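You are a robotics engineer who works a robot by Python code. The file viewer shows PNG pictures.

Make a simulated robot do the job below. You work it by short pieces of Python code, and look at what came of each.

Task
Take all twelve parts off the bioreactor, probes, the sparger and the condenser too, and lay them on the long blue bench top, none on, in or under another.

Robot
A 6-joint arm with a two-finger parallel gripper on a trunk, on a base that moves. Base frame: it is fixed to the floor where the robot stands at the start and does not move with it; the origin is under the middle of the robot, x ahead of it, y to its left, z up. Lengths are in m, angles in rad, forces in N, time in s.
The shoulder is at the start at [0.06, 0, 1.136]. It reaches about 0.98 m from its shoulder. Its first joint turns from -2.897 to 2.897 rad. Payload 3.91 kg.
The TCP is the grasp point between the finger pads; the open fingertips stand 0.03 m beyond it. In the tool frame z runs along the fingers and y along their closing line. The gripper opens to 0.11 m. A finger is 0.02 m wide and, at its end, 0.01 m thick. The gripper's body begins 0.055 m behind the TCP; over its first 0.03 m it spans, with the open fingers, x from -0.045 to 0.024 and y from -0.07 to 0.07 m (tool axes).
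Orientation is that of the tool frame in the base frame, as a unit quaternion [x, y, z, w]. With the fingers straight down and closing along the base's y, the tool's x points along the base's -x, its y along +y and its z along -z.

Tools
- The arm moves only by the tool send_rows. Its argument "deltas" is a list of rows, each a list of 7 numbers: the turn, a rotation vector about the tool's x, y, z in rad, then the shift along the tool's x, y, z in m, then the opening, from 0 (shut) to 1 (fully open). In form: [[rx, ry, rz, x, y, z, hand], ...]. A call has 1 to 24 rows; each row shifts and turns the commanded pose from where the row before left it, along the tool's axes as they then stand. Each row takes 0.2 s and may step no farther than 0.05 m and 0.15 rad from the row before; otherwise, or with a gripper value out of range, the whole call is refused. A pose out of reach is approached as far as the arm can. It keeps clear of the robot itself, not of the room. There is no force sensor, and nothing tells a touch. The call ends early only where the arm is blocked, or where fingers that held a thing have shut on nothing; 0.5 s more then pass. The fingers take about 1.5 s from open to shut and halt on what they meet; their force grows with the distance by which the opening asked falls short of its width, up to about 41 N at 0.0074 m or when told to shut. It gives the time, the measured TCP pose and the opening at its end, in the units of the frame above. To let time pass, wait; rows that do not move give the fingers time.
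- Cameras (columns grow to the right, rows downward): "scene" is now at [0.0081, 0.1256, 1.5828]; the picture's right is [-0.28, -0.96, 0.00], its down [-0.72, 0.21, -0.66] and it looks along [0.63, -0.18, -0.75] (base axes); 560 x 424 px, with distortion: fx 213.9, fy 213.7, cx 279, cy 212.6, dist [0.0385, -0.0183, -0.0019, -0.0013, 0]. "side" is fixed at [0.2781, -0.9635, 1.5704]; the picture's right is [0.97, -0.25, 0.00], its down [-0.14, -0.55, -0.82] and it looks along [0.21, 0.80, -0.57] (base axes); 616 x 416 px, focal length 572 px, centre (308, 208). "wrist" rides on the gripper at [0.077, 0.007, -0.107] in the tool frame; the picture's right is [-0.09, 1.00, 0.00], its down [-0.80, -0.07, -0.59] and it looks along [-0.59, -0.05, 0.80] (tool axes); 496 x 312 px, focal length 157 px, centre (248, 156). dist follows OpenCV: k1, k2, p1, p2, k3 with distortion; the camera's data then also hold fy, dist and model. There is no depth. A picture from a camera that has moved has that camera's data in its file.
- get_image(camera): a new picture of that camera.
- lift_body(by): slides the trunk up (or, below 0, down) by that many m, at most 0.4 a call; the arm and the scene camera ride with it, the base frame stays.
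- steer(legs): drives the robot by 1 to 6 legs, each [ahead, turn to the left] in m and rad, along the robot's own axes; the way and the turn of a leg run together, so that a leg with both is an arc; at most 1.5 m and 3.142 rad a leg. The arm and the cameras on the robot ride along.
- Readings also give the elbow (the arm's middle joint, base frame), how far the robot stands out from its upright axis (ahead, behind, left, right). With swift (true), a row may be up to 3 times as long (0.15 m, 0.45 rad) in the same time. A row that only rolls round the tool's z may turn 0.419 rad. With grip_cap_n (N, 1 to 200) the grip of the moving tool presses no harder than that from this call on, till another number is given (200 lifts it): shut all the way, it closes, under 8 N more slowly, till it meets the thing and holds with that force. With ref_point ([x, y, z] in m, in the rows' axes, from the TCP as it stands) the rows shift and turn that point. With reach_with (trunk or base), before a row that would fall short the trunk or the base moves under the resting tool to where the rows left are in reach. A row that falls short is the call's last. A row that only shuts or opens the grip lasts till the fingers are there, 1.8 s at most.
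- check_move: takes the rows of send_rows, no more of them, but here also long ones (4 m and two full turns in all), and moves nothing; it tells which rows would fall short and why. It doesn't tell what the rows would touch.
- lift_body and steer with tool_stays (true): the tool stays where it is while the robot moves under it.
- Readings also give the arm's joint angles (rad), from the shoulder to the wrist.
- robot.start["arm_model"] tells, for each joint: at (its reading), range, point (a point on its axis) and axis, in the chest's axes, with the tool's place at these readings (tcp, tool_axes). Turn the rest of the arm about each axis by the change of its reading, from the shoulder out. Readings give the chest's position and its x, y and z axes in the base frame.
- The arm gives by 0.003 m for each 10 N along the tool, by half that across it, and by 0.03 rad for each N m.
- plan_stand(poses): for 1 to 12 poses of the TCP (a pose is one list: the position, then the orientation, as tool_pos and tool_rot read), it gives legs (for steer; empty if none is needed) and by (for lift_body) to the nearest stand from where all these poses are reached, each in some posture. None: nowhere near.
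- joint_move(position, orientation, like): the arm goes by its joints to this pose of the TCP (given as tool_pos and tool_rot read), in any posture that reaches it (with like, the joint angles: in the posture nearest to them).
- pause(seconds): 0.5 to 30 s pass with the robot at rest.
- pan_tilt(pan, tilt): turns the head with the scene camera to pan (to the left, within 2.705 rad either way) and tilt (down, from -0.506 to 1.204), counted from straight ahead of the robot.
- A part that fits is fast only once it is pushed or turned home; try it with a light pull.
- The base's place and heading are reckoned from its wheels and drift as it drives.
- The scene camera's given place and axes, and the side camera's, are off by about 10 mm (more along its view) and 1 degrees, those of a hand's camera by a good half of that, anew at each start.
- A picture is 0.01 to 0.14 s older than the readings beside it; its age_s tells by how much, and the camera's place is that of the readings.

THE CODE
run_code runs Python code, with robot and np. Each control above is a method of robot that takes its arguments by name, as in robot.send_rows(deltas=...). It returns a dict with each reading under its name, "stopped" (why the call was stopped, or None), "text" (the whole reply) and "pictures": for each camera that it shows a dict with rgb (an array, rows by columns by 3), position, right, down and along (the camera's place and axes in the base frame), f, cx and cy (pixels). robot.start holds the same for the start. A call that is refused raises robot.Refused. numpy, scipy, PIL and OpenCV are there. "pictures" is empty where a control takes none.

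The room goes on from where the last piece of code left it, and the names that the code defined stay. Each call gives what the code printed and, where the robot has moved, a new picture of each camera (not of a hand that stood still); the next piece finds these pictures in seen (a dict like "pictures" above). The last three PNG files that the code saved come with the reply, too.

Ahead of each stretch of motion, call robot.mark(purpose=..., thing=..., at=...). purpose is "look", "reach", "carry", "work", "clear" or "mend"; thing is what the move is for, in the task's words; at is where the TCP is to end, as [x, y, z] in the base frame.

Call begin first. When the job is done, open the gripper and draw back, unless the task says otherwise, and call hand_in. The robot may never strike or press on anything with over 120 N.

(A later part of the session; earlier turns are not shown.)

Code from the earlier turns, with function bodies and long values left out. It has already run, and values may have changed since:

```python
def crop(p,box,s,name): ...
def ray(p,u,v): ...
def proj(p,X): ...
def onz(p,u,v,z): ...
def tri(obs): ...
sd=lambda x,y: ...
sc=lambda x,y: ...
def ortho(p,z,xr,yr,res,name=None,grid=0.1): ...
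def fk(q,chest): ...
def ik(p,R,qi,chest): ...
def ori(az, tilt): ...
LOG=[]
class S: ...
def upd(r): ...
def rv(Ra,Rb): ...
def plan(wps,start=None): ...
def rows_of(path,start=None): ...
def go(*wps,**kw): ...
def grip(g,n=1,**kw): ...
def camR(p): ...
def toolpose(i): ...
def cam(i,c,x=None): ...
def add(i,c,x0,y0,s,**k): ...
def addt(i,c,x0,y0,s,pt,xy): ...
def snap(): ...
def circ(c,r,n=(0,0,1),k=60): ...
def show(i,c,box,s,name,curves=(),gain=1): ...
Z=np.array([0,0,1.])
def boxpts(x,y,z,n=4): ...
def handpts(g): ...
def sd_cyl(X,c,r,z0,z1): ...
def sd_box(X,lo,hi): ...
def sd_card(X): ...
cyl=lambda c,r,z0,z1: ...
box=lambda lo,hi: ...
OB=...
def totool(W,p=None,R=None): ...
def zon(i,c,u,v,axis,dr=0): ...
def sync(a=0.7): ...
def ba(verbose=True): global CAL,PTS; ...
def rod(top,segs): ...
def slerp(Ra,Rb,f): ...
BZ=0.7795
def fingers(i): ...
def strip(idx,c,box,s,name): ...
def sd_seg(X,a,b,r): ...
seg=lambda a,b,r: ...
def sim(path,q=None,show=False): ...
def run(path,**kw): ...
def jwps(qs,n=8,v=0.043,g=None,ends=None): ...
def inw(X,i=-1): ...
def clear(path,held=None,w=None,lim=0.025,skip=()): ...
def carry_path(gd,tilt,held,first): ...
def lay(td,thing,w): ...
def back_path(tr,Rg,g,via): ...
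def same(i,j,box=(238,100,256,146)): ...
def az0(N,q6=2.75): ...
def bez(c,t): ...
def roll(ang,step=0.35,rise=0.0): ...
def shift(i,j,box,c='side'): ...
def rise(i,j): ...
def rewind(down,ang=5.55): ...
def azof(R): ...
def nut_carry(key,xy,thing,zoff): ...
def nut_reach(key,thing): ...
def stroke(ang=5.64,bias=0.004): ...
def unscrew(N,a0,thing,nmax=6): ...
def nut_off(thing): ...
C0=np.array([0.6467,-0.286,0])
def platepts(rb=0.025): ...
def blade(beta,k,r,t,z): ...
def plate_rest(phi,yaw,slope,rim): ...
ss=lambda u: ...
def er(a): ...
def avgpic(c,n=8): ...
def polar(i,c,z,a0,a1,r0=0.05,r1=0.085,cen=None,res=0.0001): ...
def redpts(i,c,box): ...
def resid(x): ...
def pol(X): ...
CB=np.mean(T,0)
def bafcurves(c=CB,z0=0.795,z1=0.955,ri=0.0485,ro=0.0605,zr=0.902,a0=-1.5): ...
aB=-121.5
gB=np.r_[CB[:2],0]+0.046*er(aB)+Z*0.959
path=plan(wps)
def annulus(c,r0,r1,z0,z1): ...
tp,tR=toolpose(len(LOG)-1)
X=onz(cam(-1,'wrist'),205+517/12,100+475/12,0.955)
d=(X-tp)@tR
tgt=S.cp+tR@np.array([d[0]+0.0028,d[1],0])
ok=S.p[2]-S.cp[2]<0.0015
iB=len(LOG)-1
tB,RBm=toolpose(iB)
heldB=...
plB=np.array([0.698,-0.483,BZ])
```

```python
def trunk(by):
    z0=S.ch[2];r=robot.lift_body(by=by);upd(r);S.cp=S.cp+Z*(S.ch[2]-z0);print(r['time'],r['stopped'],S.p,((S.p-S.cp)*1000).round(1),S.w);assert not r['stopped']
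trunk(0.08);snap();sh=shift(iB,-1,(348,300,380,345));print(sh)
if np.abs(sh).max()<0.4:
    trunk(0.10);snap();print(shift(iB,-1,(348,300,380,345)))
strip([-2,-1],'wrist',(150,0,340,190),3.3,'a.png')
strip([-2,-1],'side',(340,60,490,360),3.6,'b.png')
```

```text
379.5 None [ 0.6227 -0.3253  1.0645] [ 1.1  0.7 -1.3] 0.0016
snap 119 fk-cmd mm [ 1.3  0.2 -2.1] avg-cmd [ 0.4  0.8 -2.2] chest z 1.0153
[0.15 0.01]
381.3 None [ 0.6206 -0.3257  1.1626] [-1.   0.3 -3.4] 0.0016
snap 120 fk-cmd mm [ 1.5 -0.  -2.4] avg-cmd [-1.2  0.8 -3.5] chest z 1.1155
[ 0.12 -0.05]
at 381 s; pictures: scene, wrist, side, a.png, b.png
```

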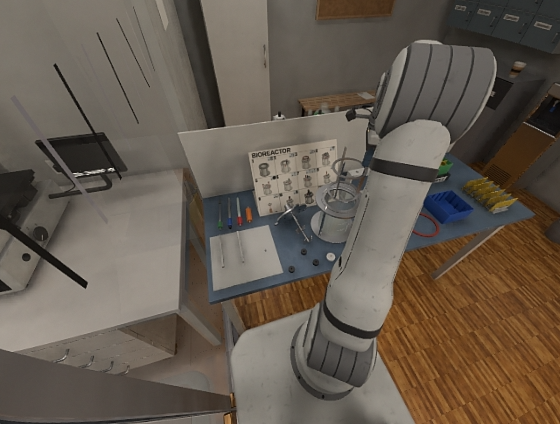

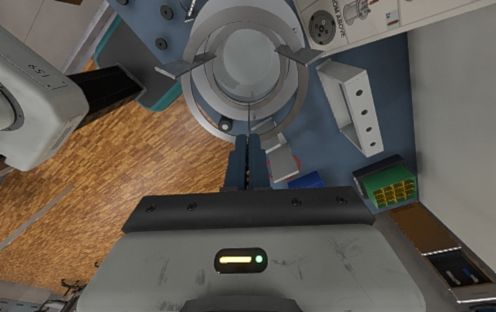

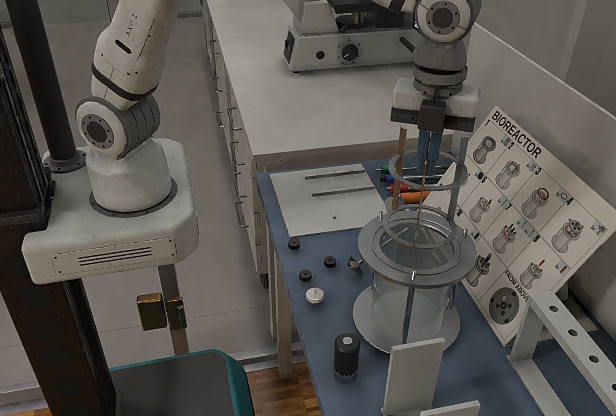

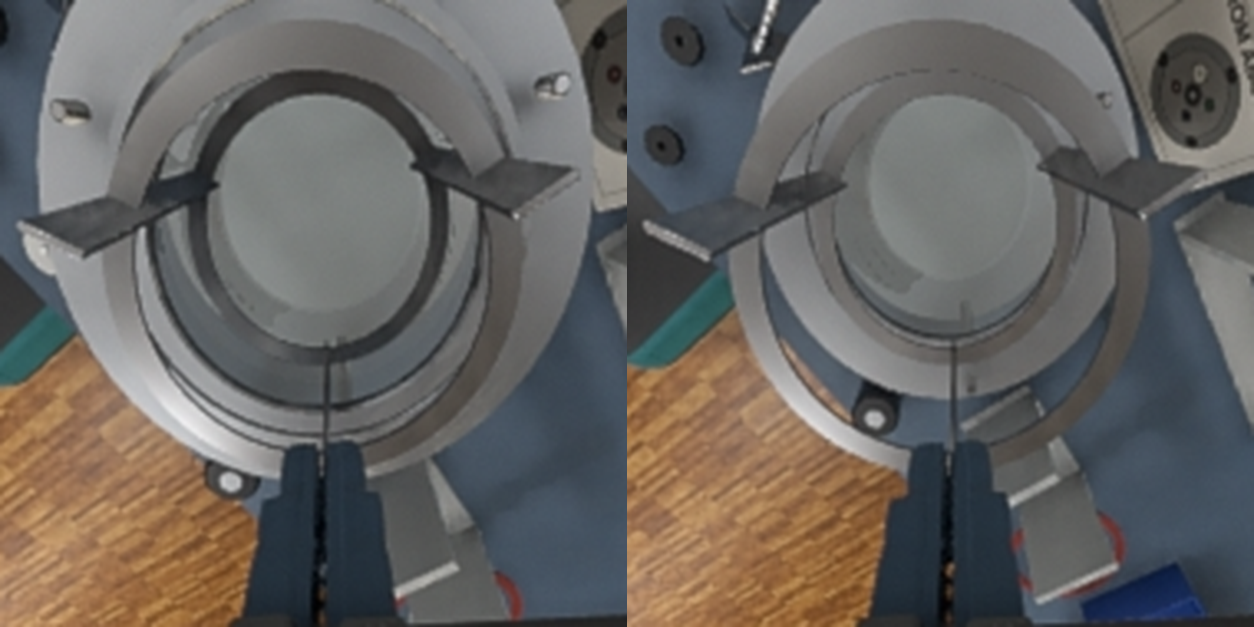

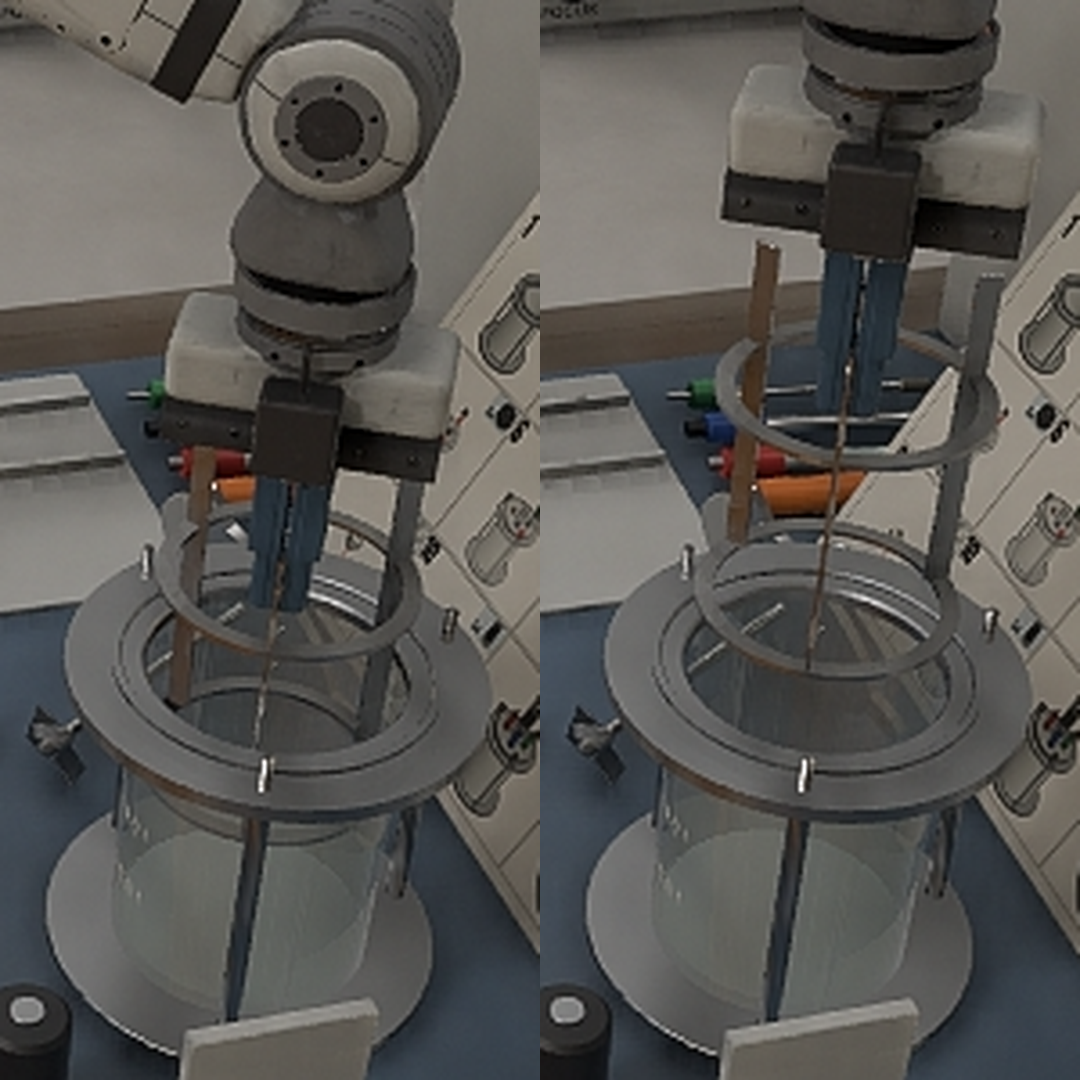

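```python
LOG[-1]['side']['rgb']=avgpic('side')
tp,tR=toolpose(len(LOG)-1);cB=(np.r_[CB[:2],0.794]-tB)@RBm;cw=tp+tR@cB;print(cB,cw)
show(-1,'side',(370,190,465,260),12,'a.png',curves=[circ(cw,0.0605),circ(cw,0.0525)],gain=1.4)
show(-1,'side',(370,190,465,260),12,'b.png',gain=1.4)
RE=ori(-130,0);pE=plB-RE@cB;print(pE)
wps=[(np.r_[pE[:2],S.cp[2]],RE,None,0.035,0.05),(pE+Z*0.025,None,None,0.03)]
path=plan(wps);Q=sim(path);clear(path,held=heldB,w=0.002,lim=0.04)
clear(plan([(pE,None,0.02)],start=path[-1]),lim=0.04)
```

```text
[0.0461 0.0007 0.163 ] [ 0.6454 -0.2867  0.9993]
[ 0.6678 -0.5179  0.9425]
rows 16 ik err 0.0000 maxstep [0.03 0.1  0.17 0.   0.07 0.01] min [0.64 0.41 0.76 0.   1.13 1.45] max [0.82 1.01 1.53 0.   1.49 1.48] end [0.82 1.01 1.   0.   1.13 1.45]
near: held-ustand 20mm@8, held-studs 22mm@1, held-bench 25mm@15, held-postR 25mm@1, held-rack 26mm@13, held-postB 32mm@1, fing-ustand 35mm@15, held-flange 38mm@5, held-postL 39mm@0
near: fing-ustand 21mm@3
at 381 s; pictures: a.png, b.png
```

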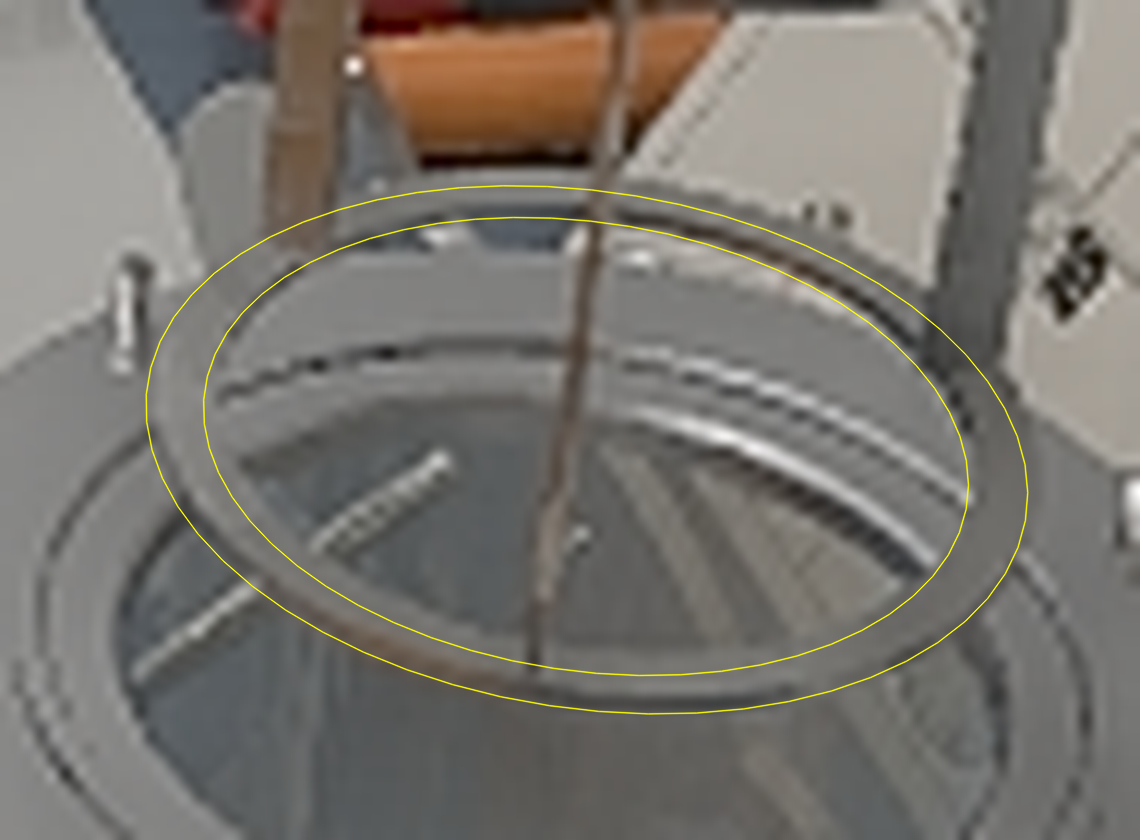

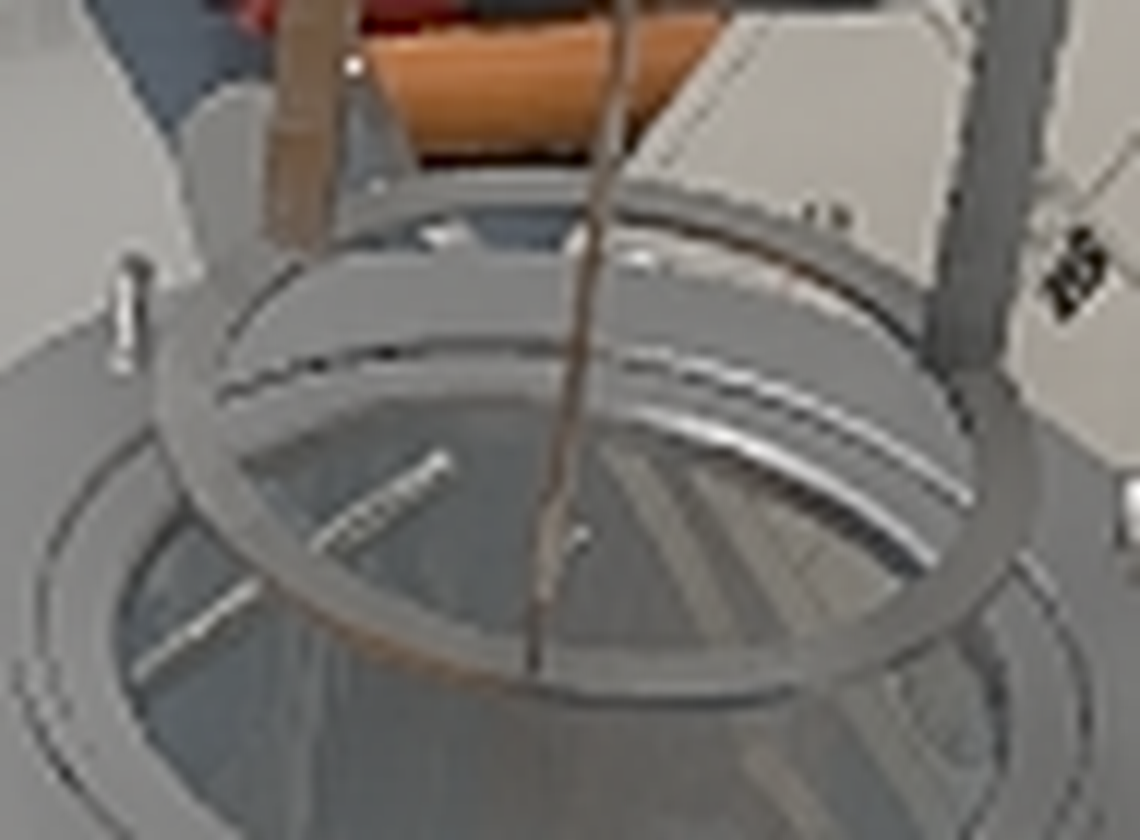

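```python
plB=np.array([0.699,-0.478,BZ]);pE=plB-RE@cB
wps=[(np.r_[pE[:2],S.cp[2]],RE,None,0.035,0.05),(pE+Z*0.018,None,None,0.03)]
path=plan(wps);Q=sim(path);clear(path,held=heldB,w=0.002,lim=0.04)
assert S.ikerr<0.002 and S.clr>0.012
robot.mark(purpose='carry',thing='baffle',at=list(pE))
run(path);snap()
tp,tR=toolpose(len(LOG)-1);cw=tp+tR@cB;print(cw)
show(-1,'side',(420,230,580,416),6,'a.png',curves=[circ(cw,0.0605)],gain=1.4)
show(-1,'wrist',(60,0,440,200),3,'b.png',gain=1.3)
```

```text
rows 16 ik err 0.0000 maxstep [0.03 0.1  0.17 0.   0.07 0.01] min [0.64 0.41 0.78 0.   1.11 1.46] max [0.81 1.01 1.53 0.   1.49 1.48] end [0.81 1.01 1.02 0.   1.11 1.46]
near: held-bench 18mm@15, held-ustand 20mm@8, held-studs 22mm@1, held-postR 25mm@1, held-rack 25mm@12, held-postB 32mm@1, held-flange 34mm@6, fing-ustand 35mm@15, held-foot 39mm@15, held-postL 39mm@0
t 385.0 at [ 0.6687 -0.5119  0.9596] err mm [-0.1  1.  -0.9] rot [-0.002 -0.001  0.003] w 0.0016
snap 121 fk-cmd mm [ 1.7  0.2 -0. ] avg-cmd [ 0.2  1.1 -1.2] chest z 1.1155
[ 0.6991 -0.477   0.7963]
at 385 s; pictures: scene, wrist, side, a.png, b.png
```

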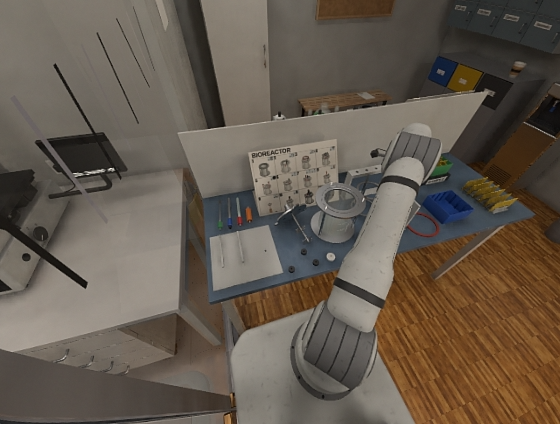

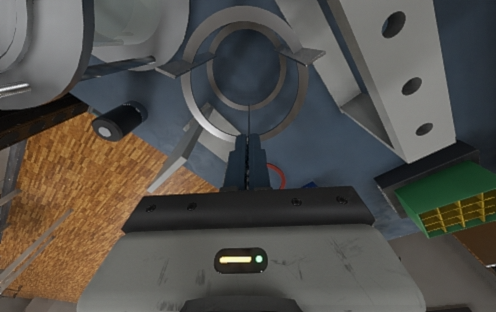

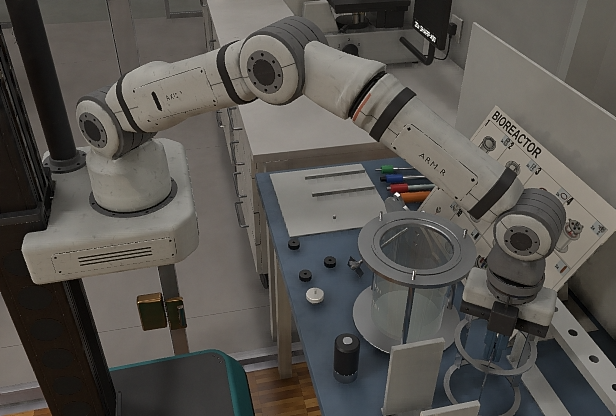

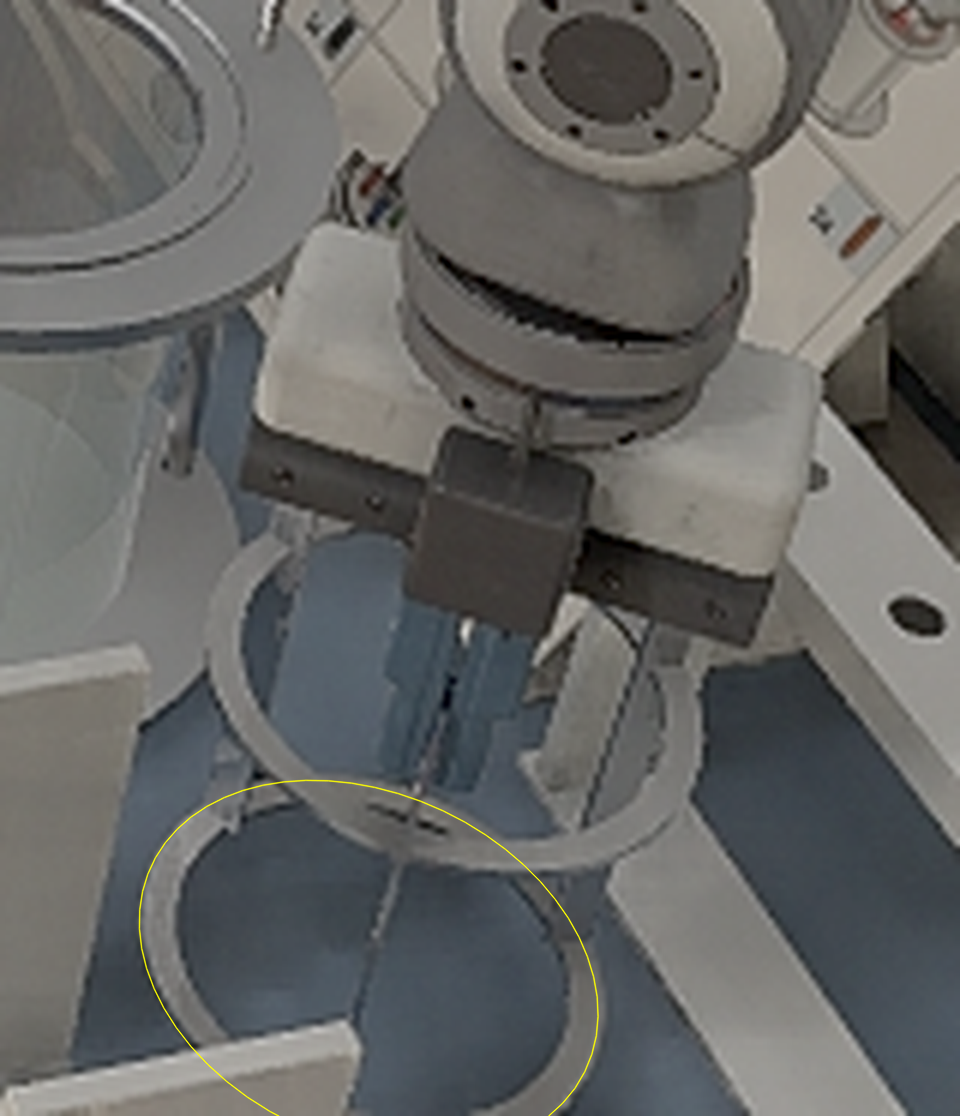

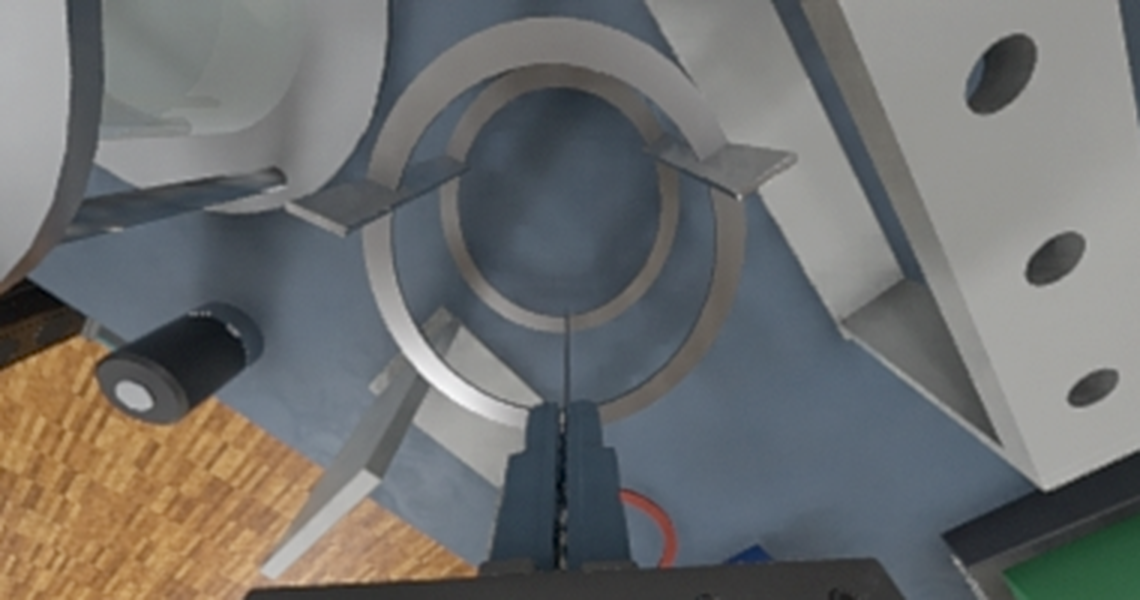

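```python
pE=np.r_[S.cp[:2],0.9428]
robot.mark(purpose='carry',thing='baffle',at=list(pE))
go((pE+Z*0.004,None,None,0.008,0.003),(pE,None,None,0.003));snap()
tp,tR=toolpose(len(LOG)-1);cw=tp+tR@cB;print(cw)
if cw[2]<BZ+0.002:
    robot.mark(purpose='clear',thing='baffle',at=list(pE))
    grip(0.022)
snap()
strip([-3,-2,-1],'wrist',(150,0,340,190),2.3,'a.png')
strip([-3,-2,-1],'side',(430,280,560,416),3.3,'b.png')
```

```text
t 386.0 at [ 0.6701 -0.5126  0.9426] err mm [ 1.3  0.3 -0.2] rot [ 0.001 -0.002  0.003] w 0.0016
snap 122 fk-cmd mm [ 2.9  1.5 -0.2] avg-cmd [ 1.5  0.7 -0.3] chest z 1.1156
[ 0.7006 -0.4773  0.7795]
t 386.8 at [ 0.6687 -0.5127  0.9418] err mm [-0.1  0.2 -1. ] rot [ 0.001 -0.002  0.001] w 0.0216
snap 123 fk-cmd mm [ 3.1  1.6 -1.7] avg-cmd [ 0.2  0.6 -1.6] chest z 1.1155
at 387 s; pictures: scene, wrist, side, a.png, b.png
```

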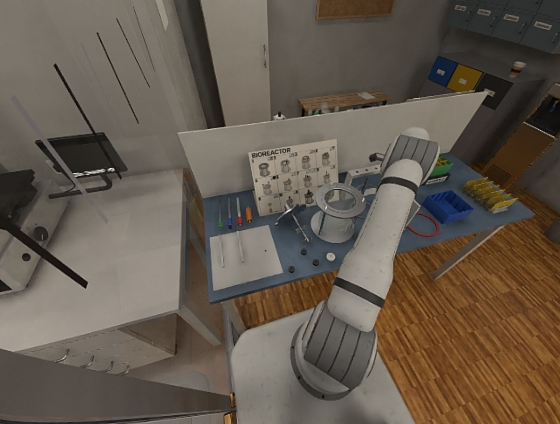

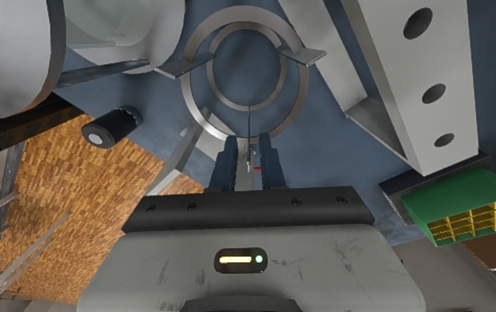

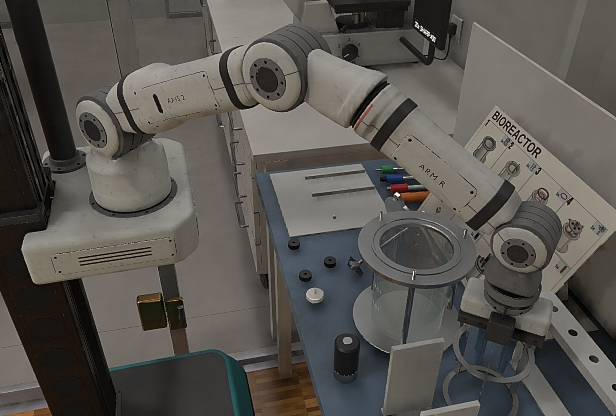

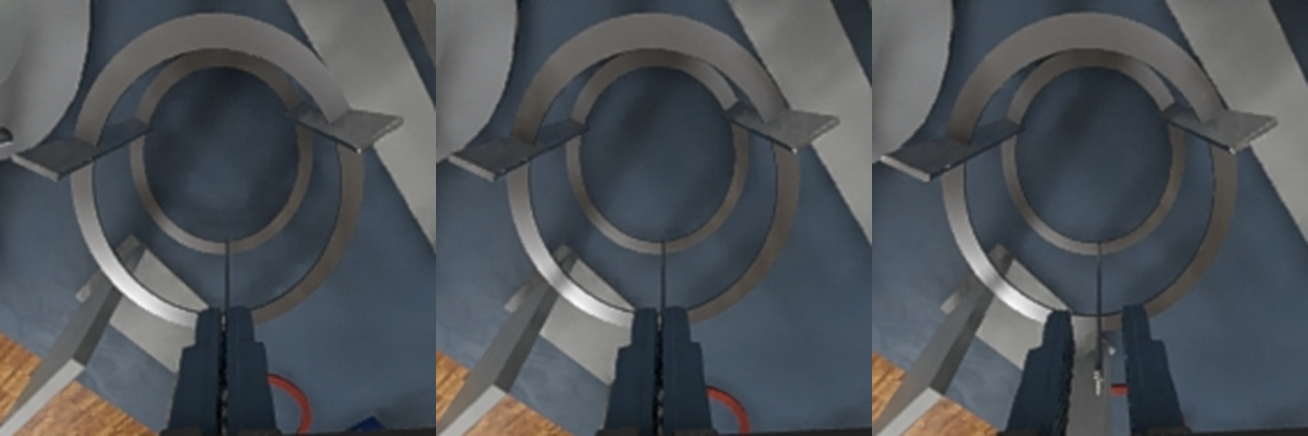

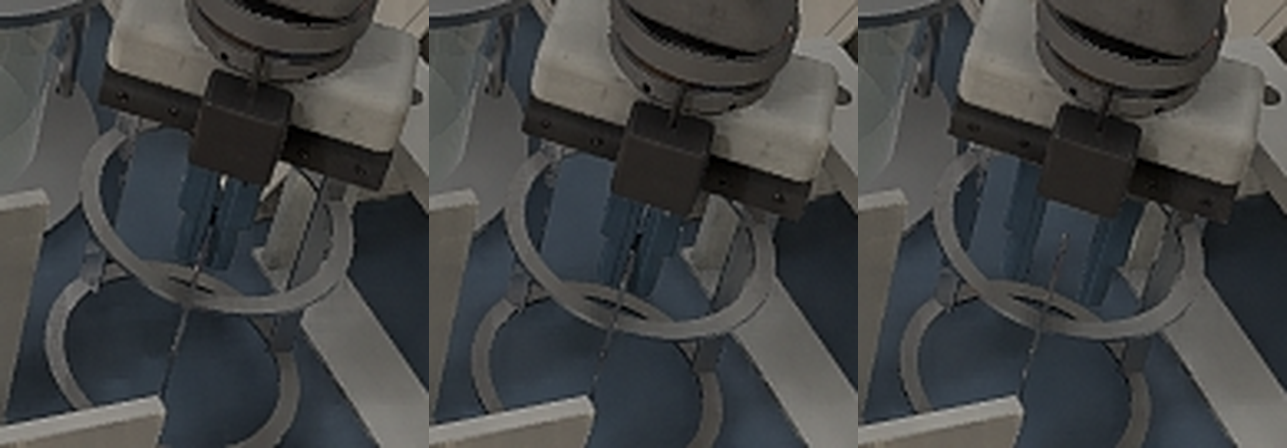

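```python
pEnd=np.array([0.42,-0.45,1.10])
wps=[(S.cp+Z*0.09,None,None,0.03,0.04),(pEnd,None,0.11,0.045)]
path=plan(wps);Q=sim(path);clear(path,lim=0.04)
assert S.ikerr<0.002 and S.clr>0.012
robot.mark(purpose='clear',thing='baffle',at=list(pEnd))
run(path);snap()
for c in ('wrist','side','scene'): LOG[-1][c]['rgb']=avgpic(c)
show(-1,'scene',(195,130,455,310),4.6,'a.png',gain=1.2)
show(-1,'side',(250,130,616,416),3.2,'b.png',gain=1.2)
show(-1,'wrist',(160,0,496,230),3.4,'c.png',gain=1.2)
```

```text
rows 13 ik err 0.0000 maxstep [0.04 0.11 0.17 0.   0.06 0.04] min [0.81 0.37 0.99 0.   0.99 1.19] max [1.08 1.03 1.78 0.   1.2  1.46] end [1.08 0.37 1.78 0.   0.99 1.19]
near: fing-ustand 23mm@0
t 389.7 at [ 0.419  -0.4489  1.0989] err mm [-1.   1.1 -1.1] rot [-0.001 -0.003  0.001] w 0.1094
snap 124 fk-cmd mm [ 0.1  1.8 -2.1] avg-cmd [-0.9  1.9 -0.9] chest z 1.1155
at 390 s; pictures: scene, wrist, side, a.png, b.png, c.png
```

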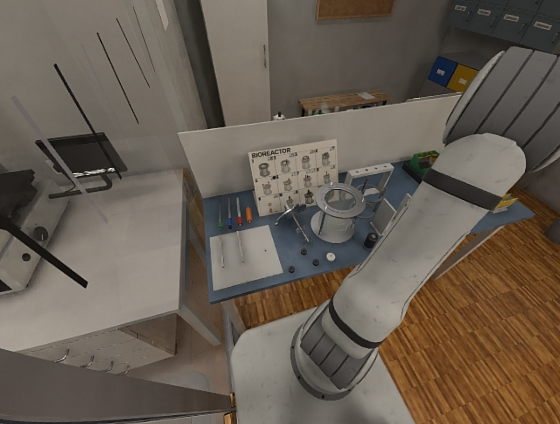

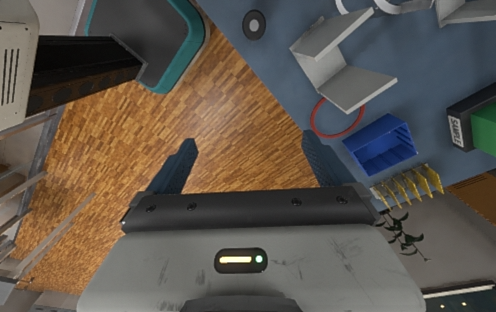

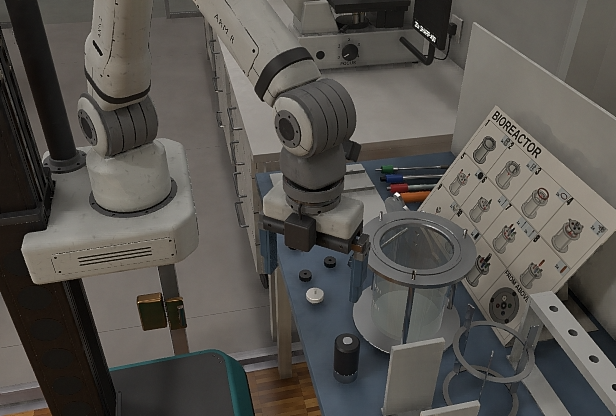

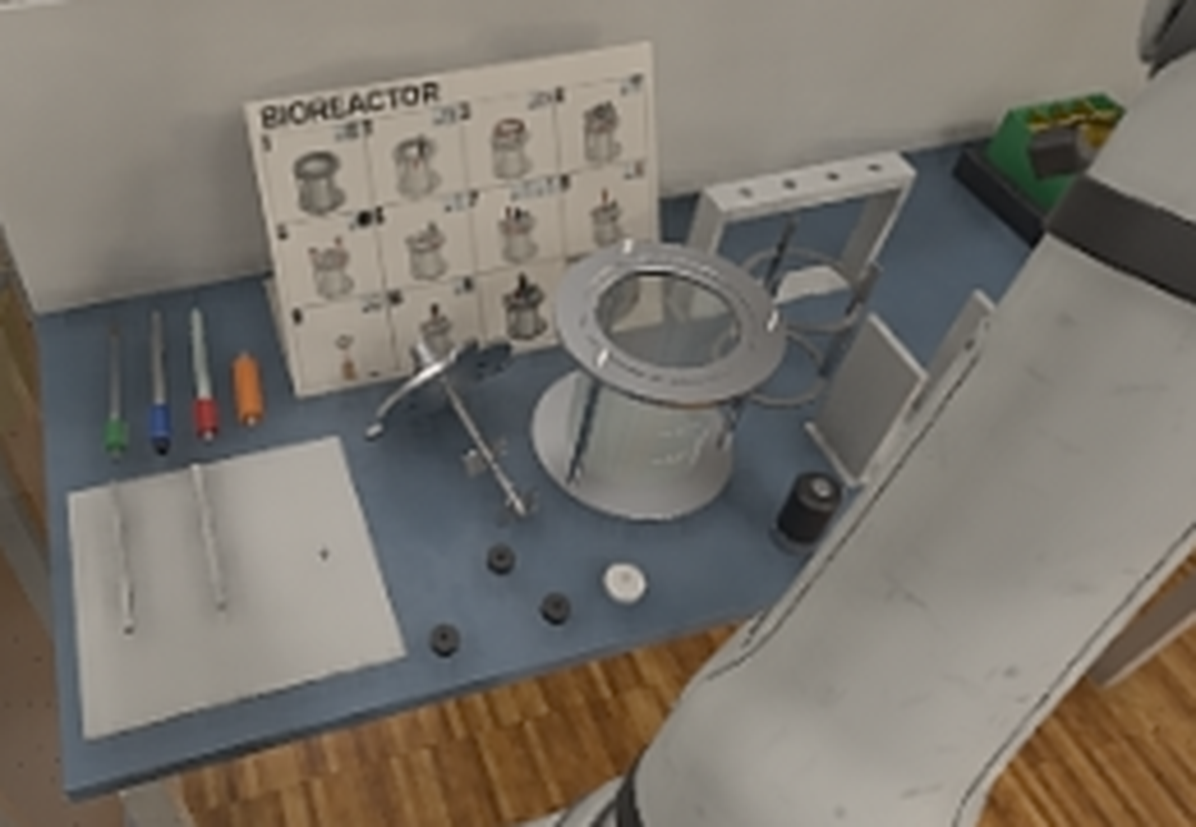

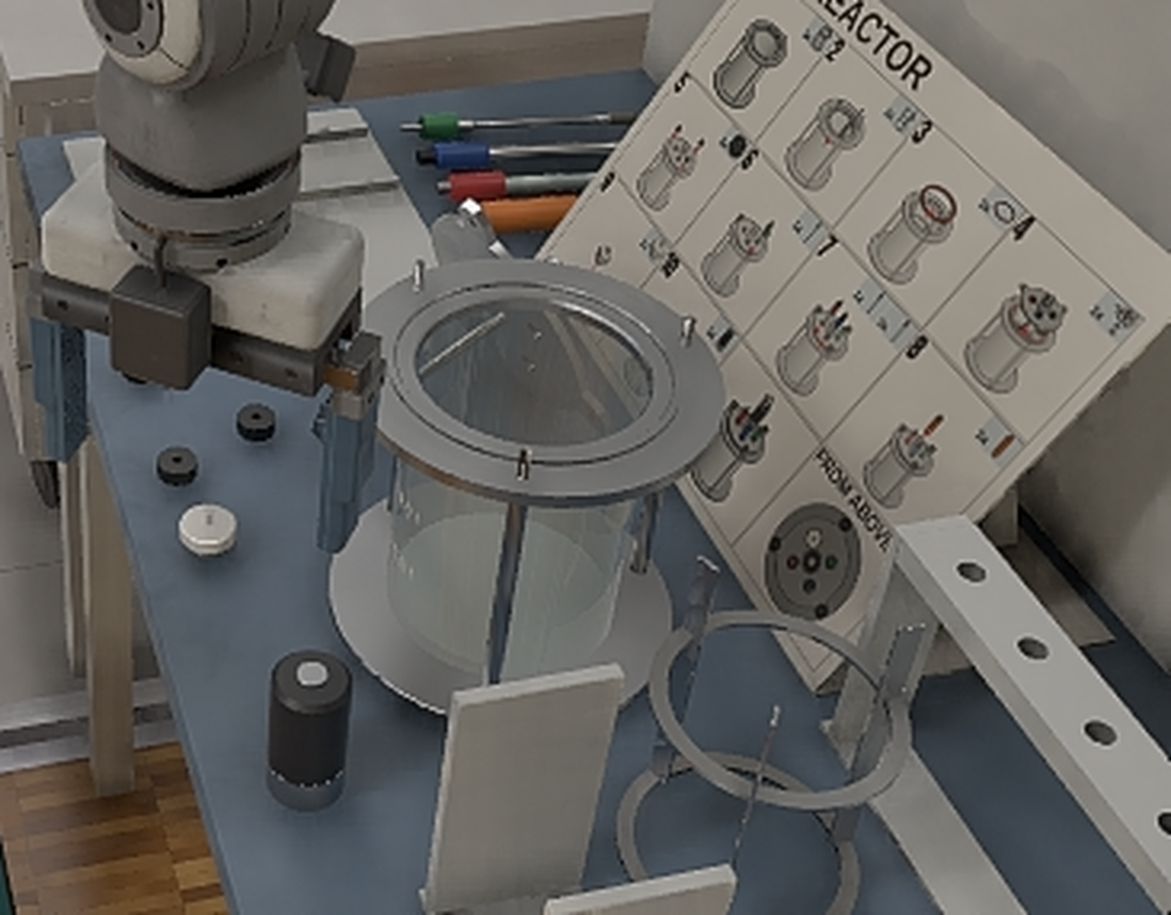

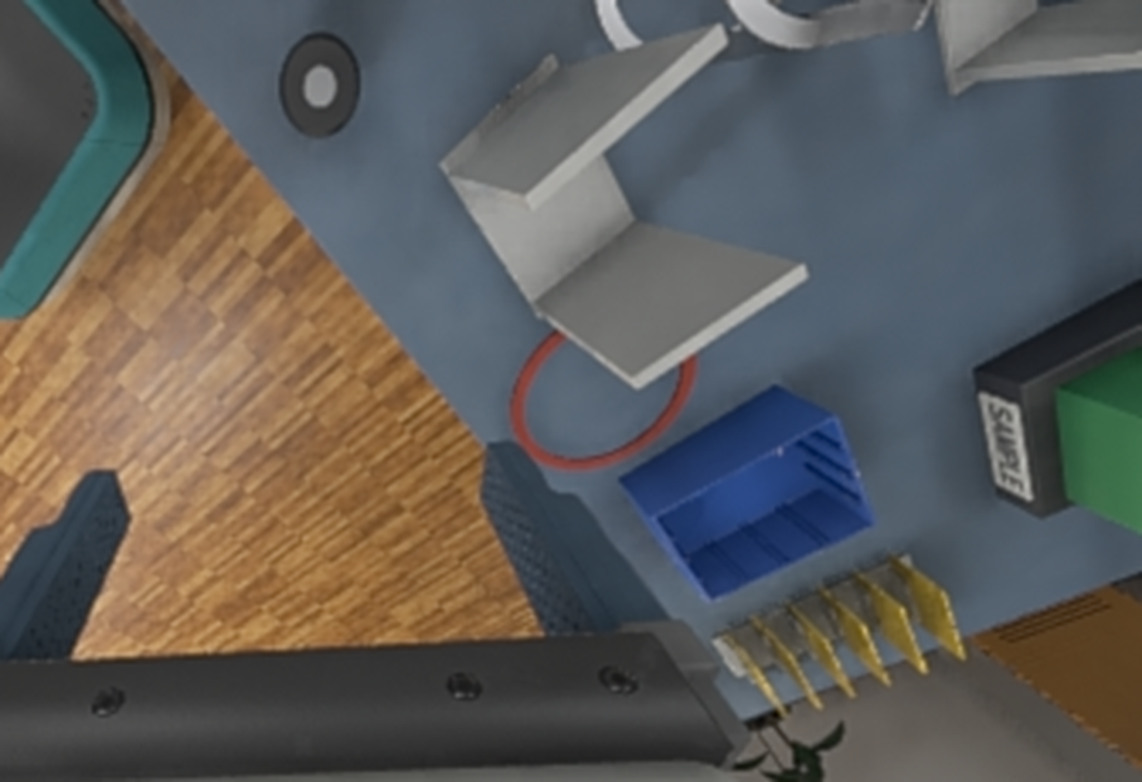

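```python
n=len(LOG)-1
for name,bx,i0 in [('card',(520,130,590,220),0),('reactor foot',(425,305,462,340),0),('ustand',(390,338,440,400),0),('rack',(545,295,605,360),0),('probes',(372,162,440,195),107),('plate top',(385,190,410,210),114),('motor',(330,330,364,385),107),('filter+nut',(296,268,326,306),107),('baffle',(445,385,520,405),123)]:
    try: print(name,shift(i0,n,bx))
    except Exception as e: print(name,'no match')
print('plate, scene',shift(120,n,(272,200,314,245),'scene'))
strip([0,n],'side',(250,100,616,416),1.8,'a.png')
ortho(cam(n,'scene'),BZ,(0.40,1.02),(-0.62,0.32),0.0008,'b.png')
```

```text
card [ 0.02 -0.01]
reactor foot [-0.14  0.21]
ustand [ 0.04 -0.21]
rack [ 0.02 -0.02]
probes [-0.16 -0.14]
plate top [0.02 0.02]
motor [ 0.06 -0.02]
filter+nut [ 0.04 -0.21]
baffle [-0.02 -0.16]
plate, scene [-0.02 -0.05]
at 390 s; pictures: a.png, b.png
```

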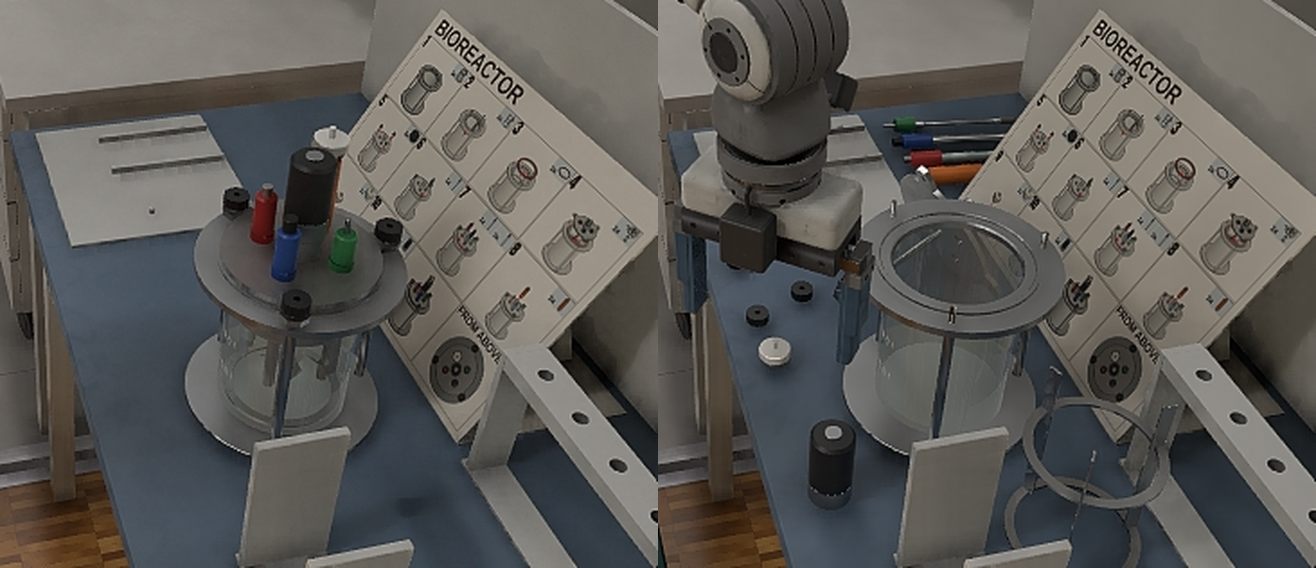

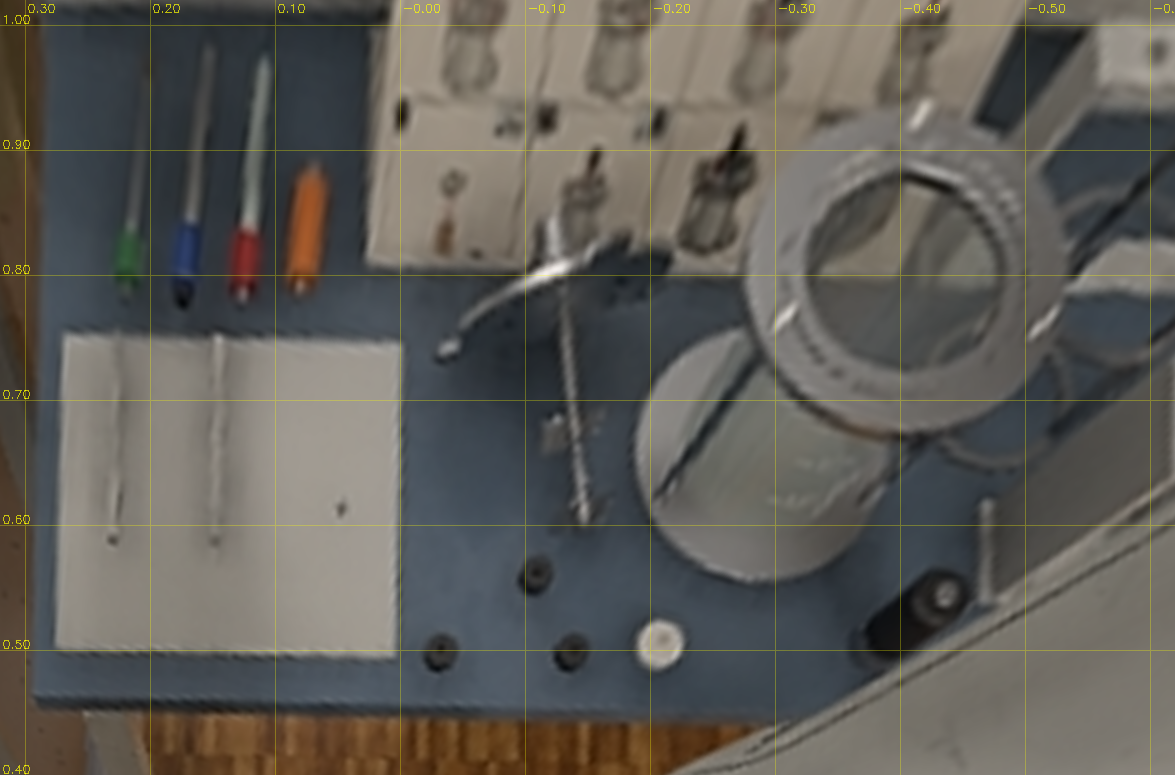

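Request:
hand_in()

```text
Handed in.
```

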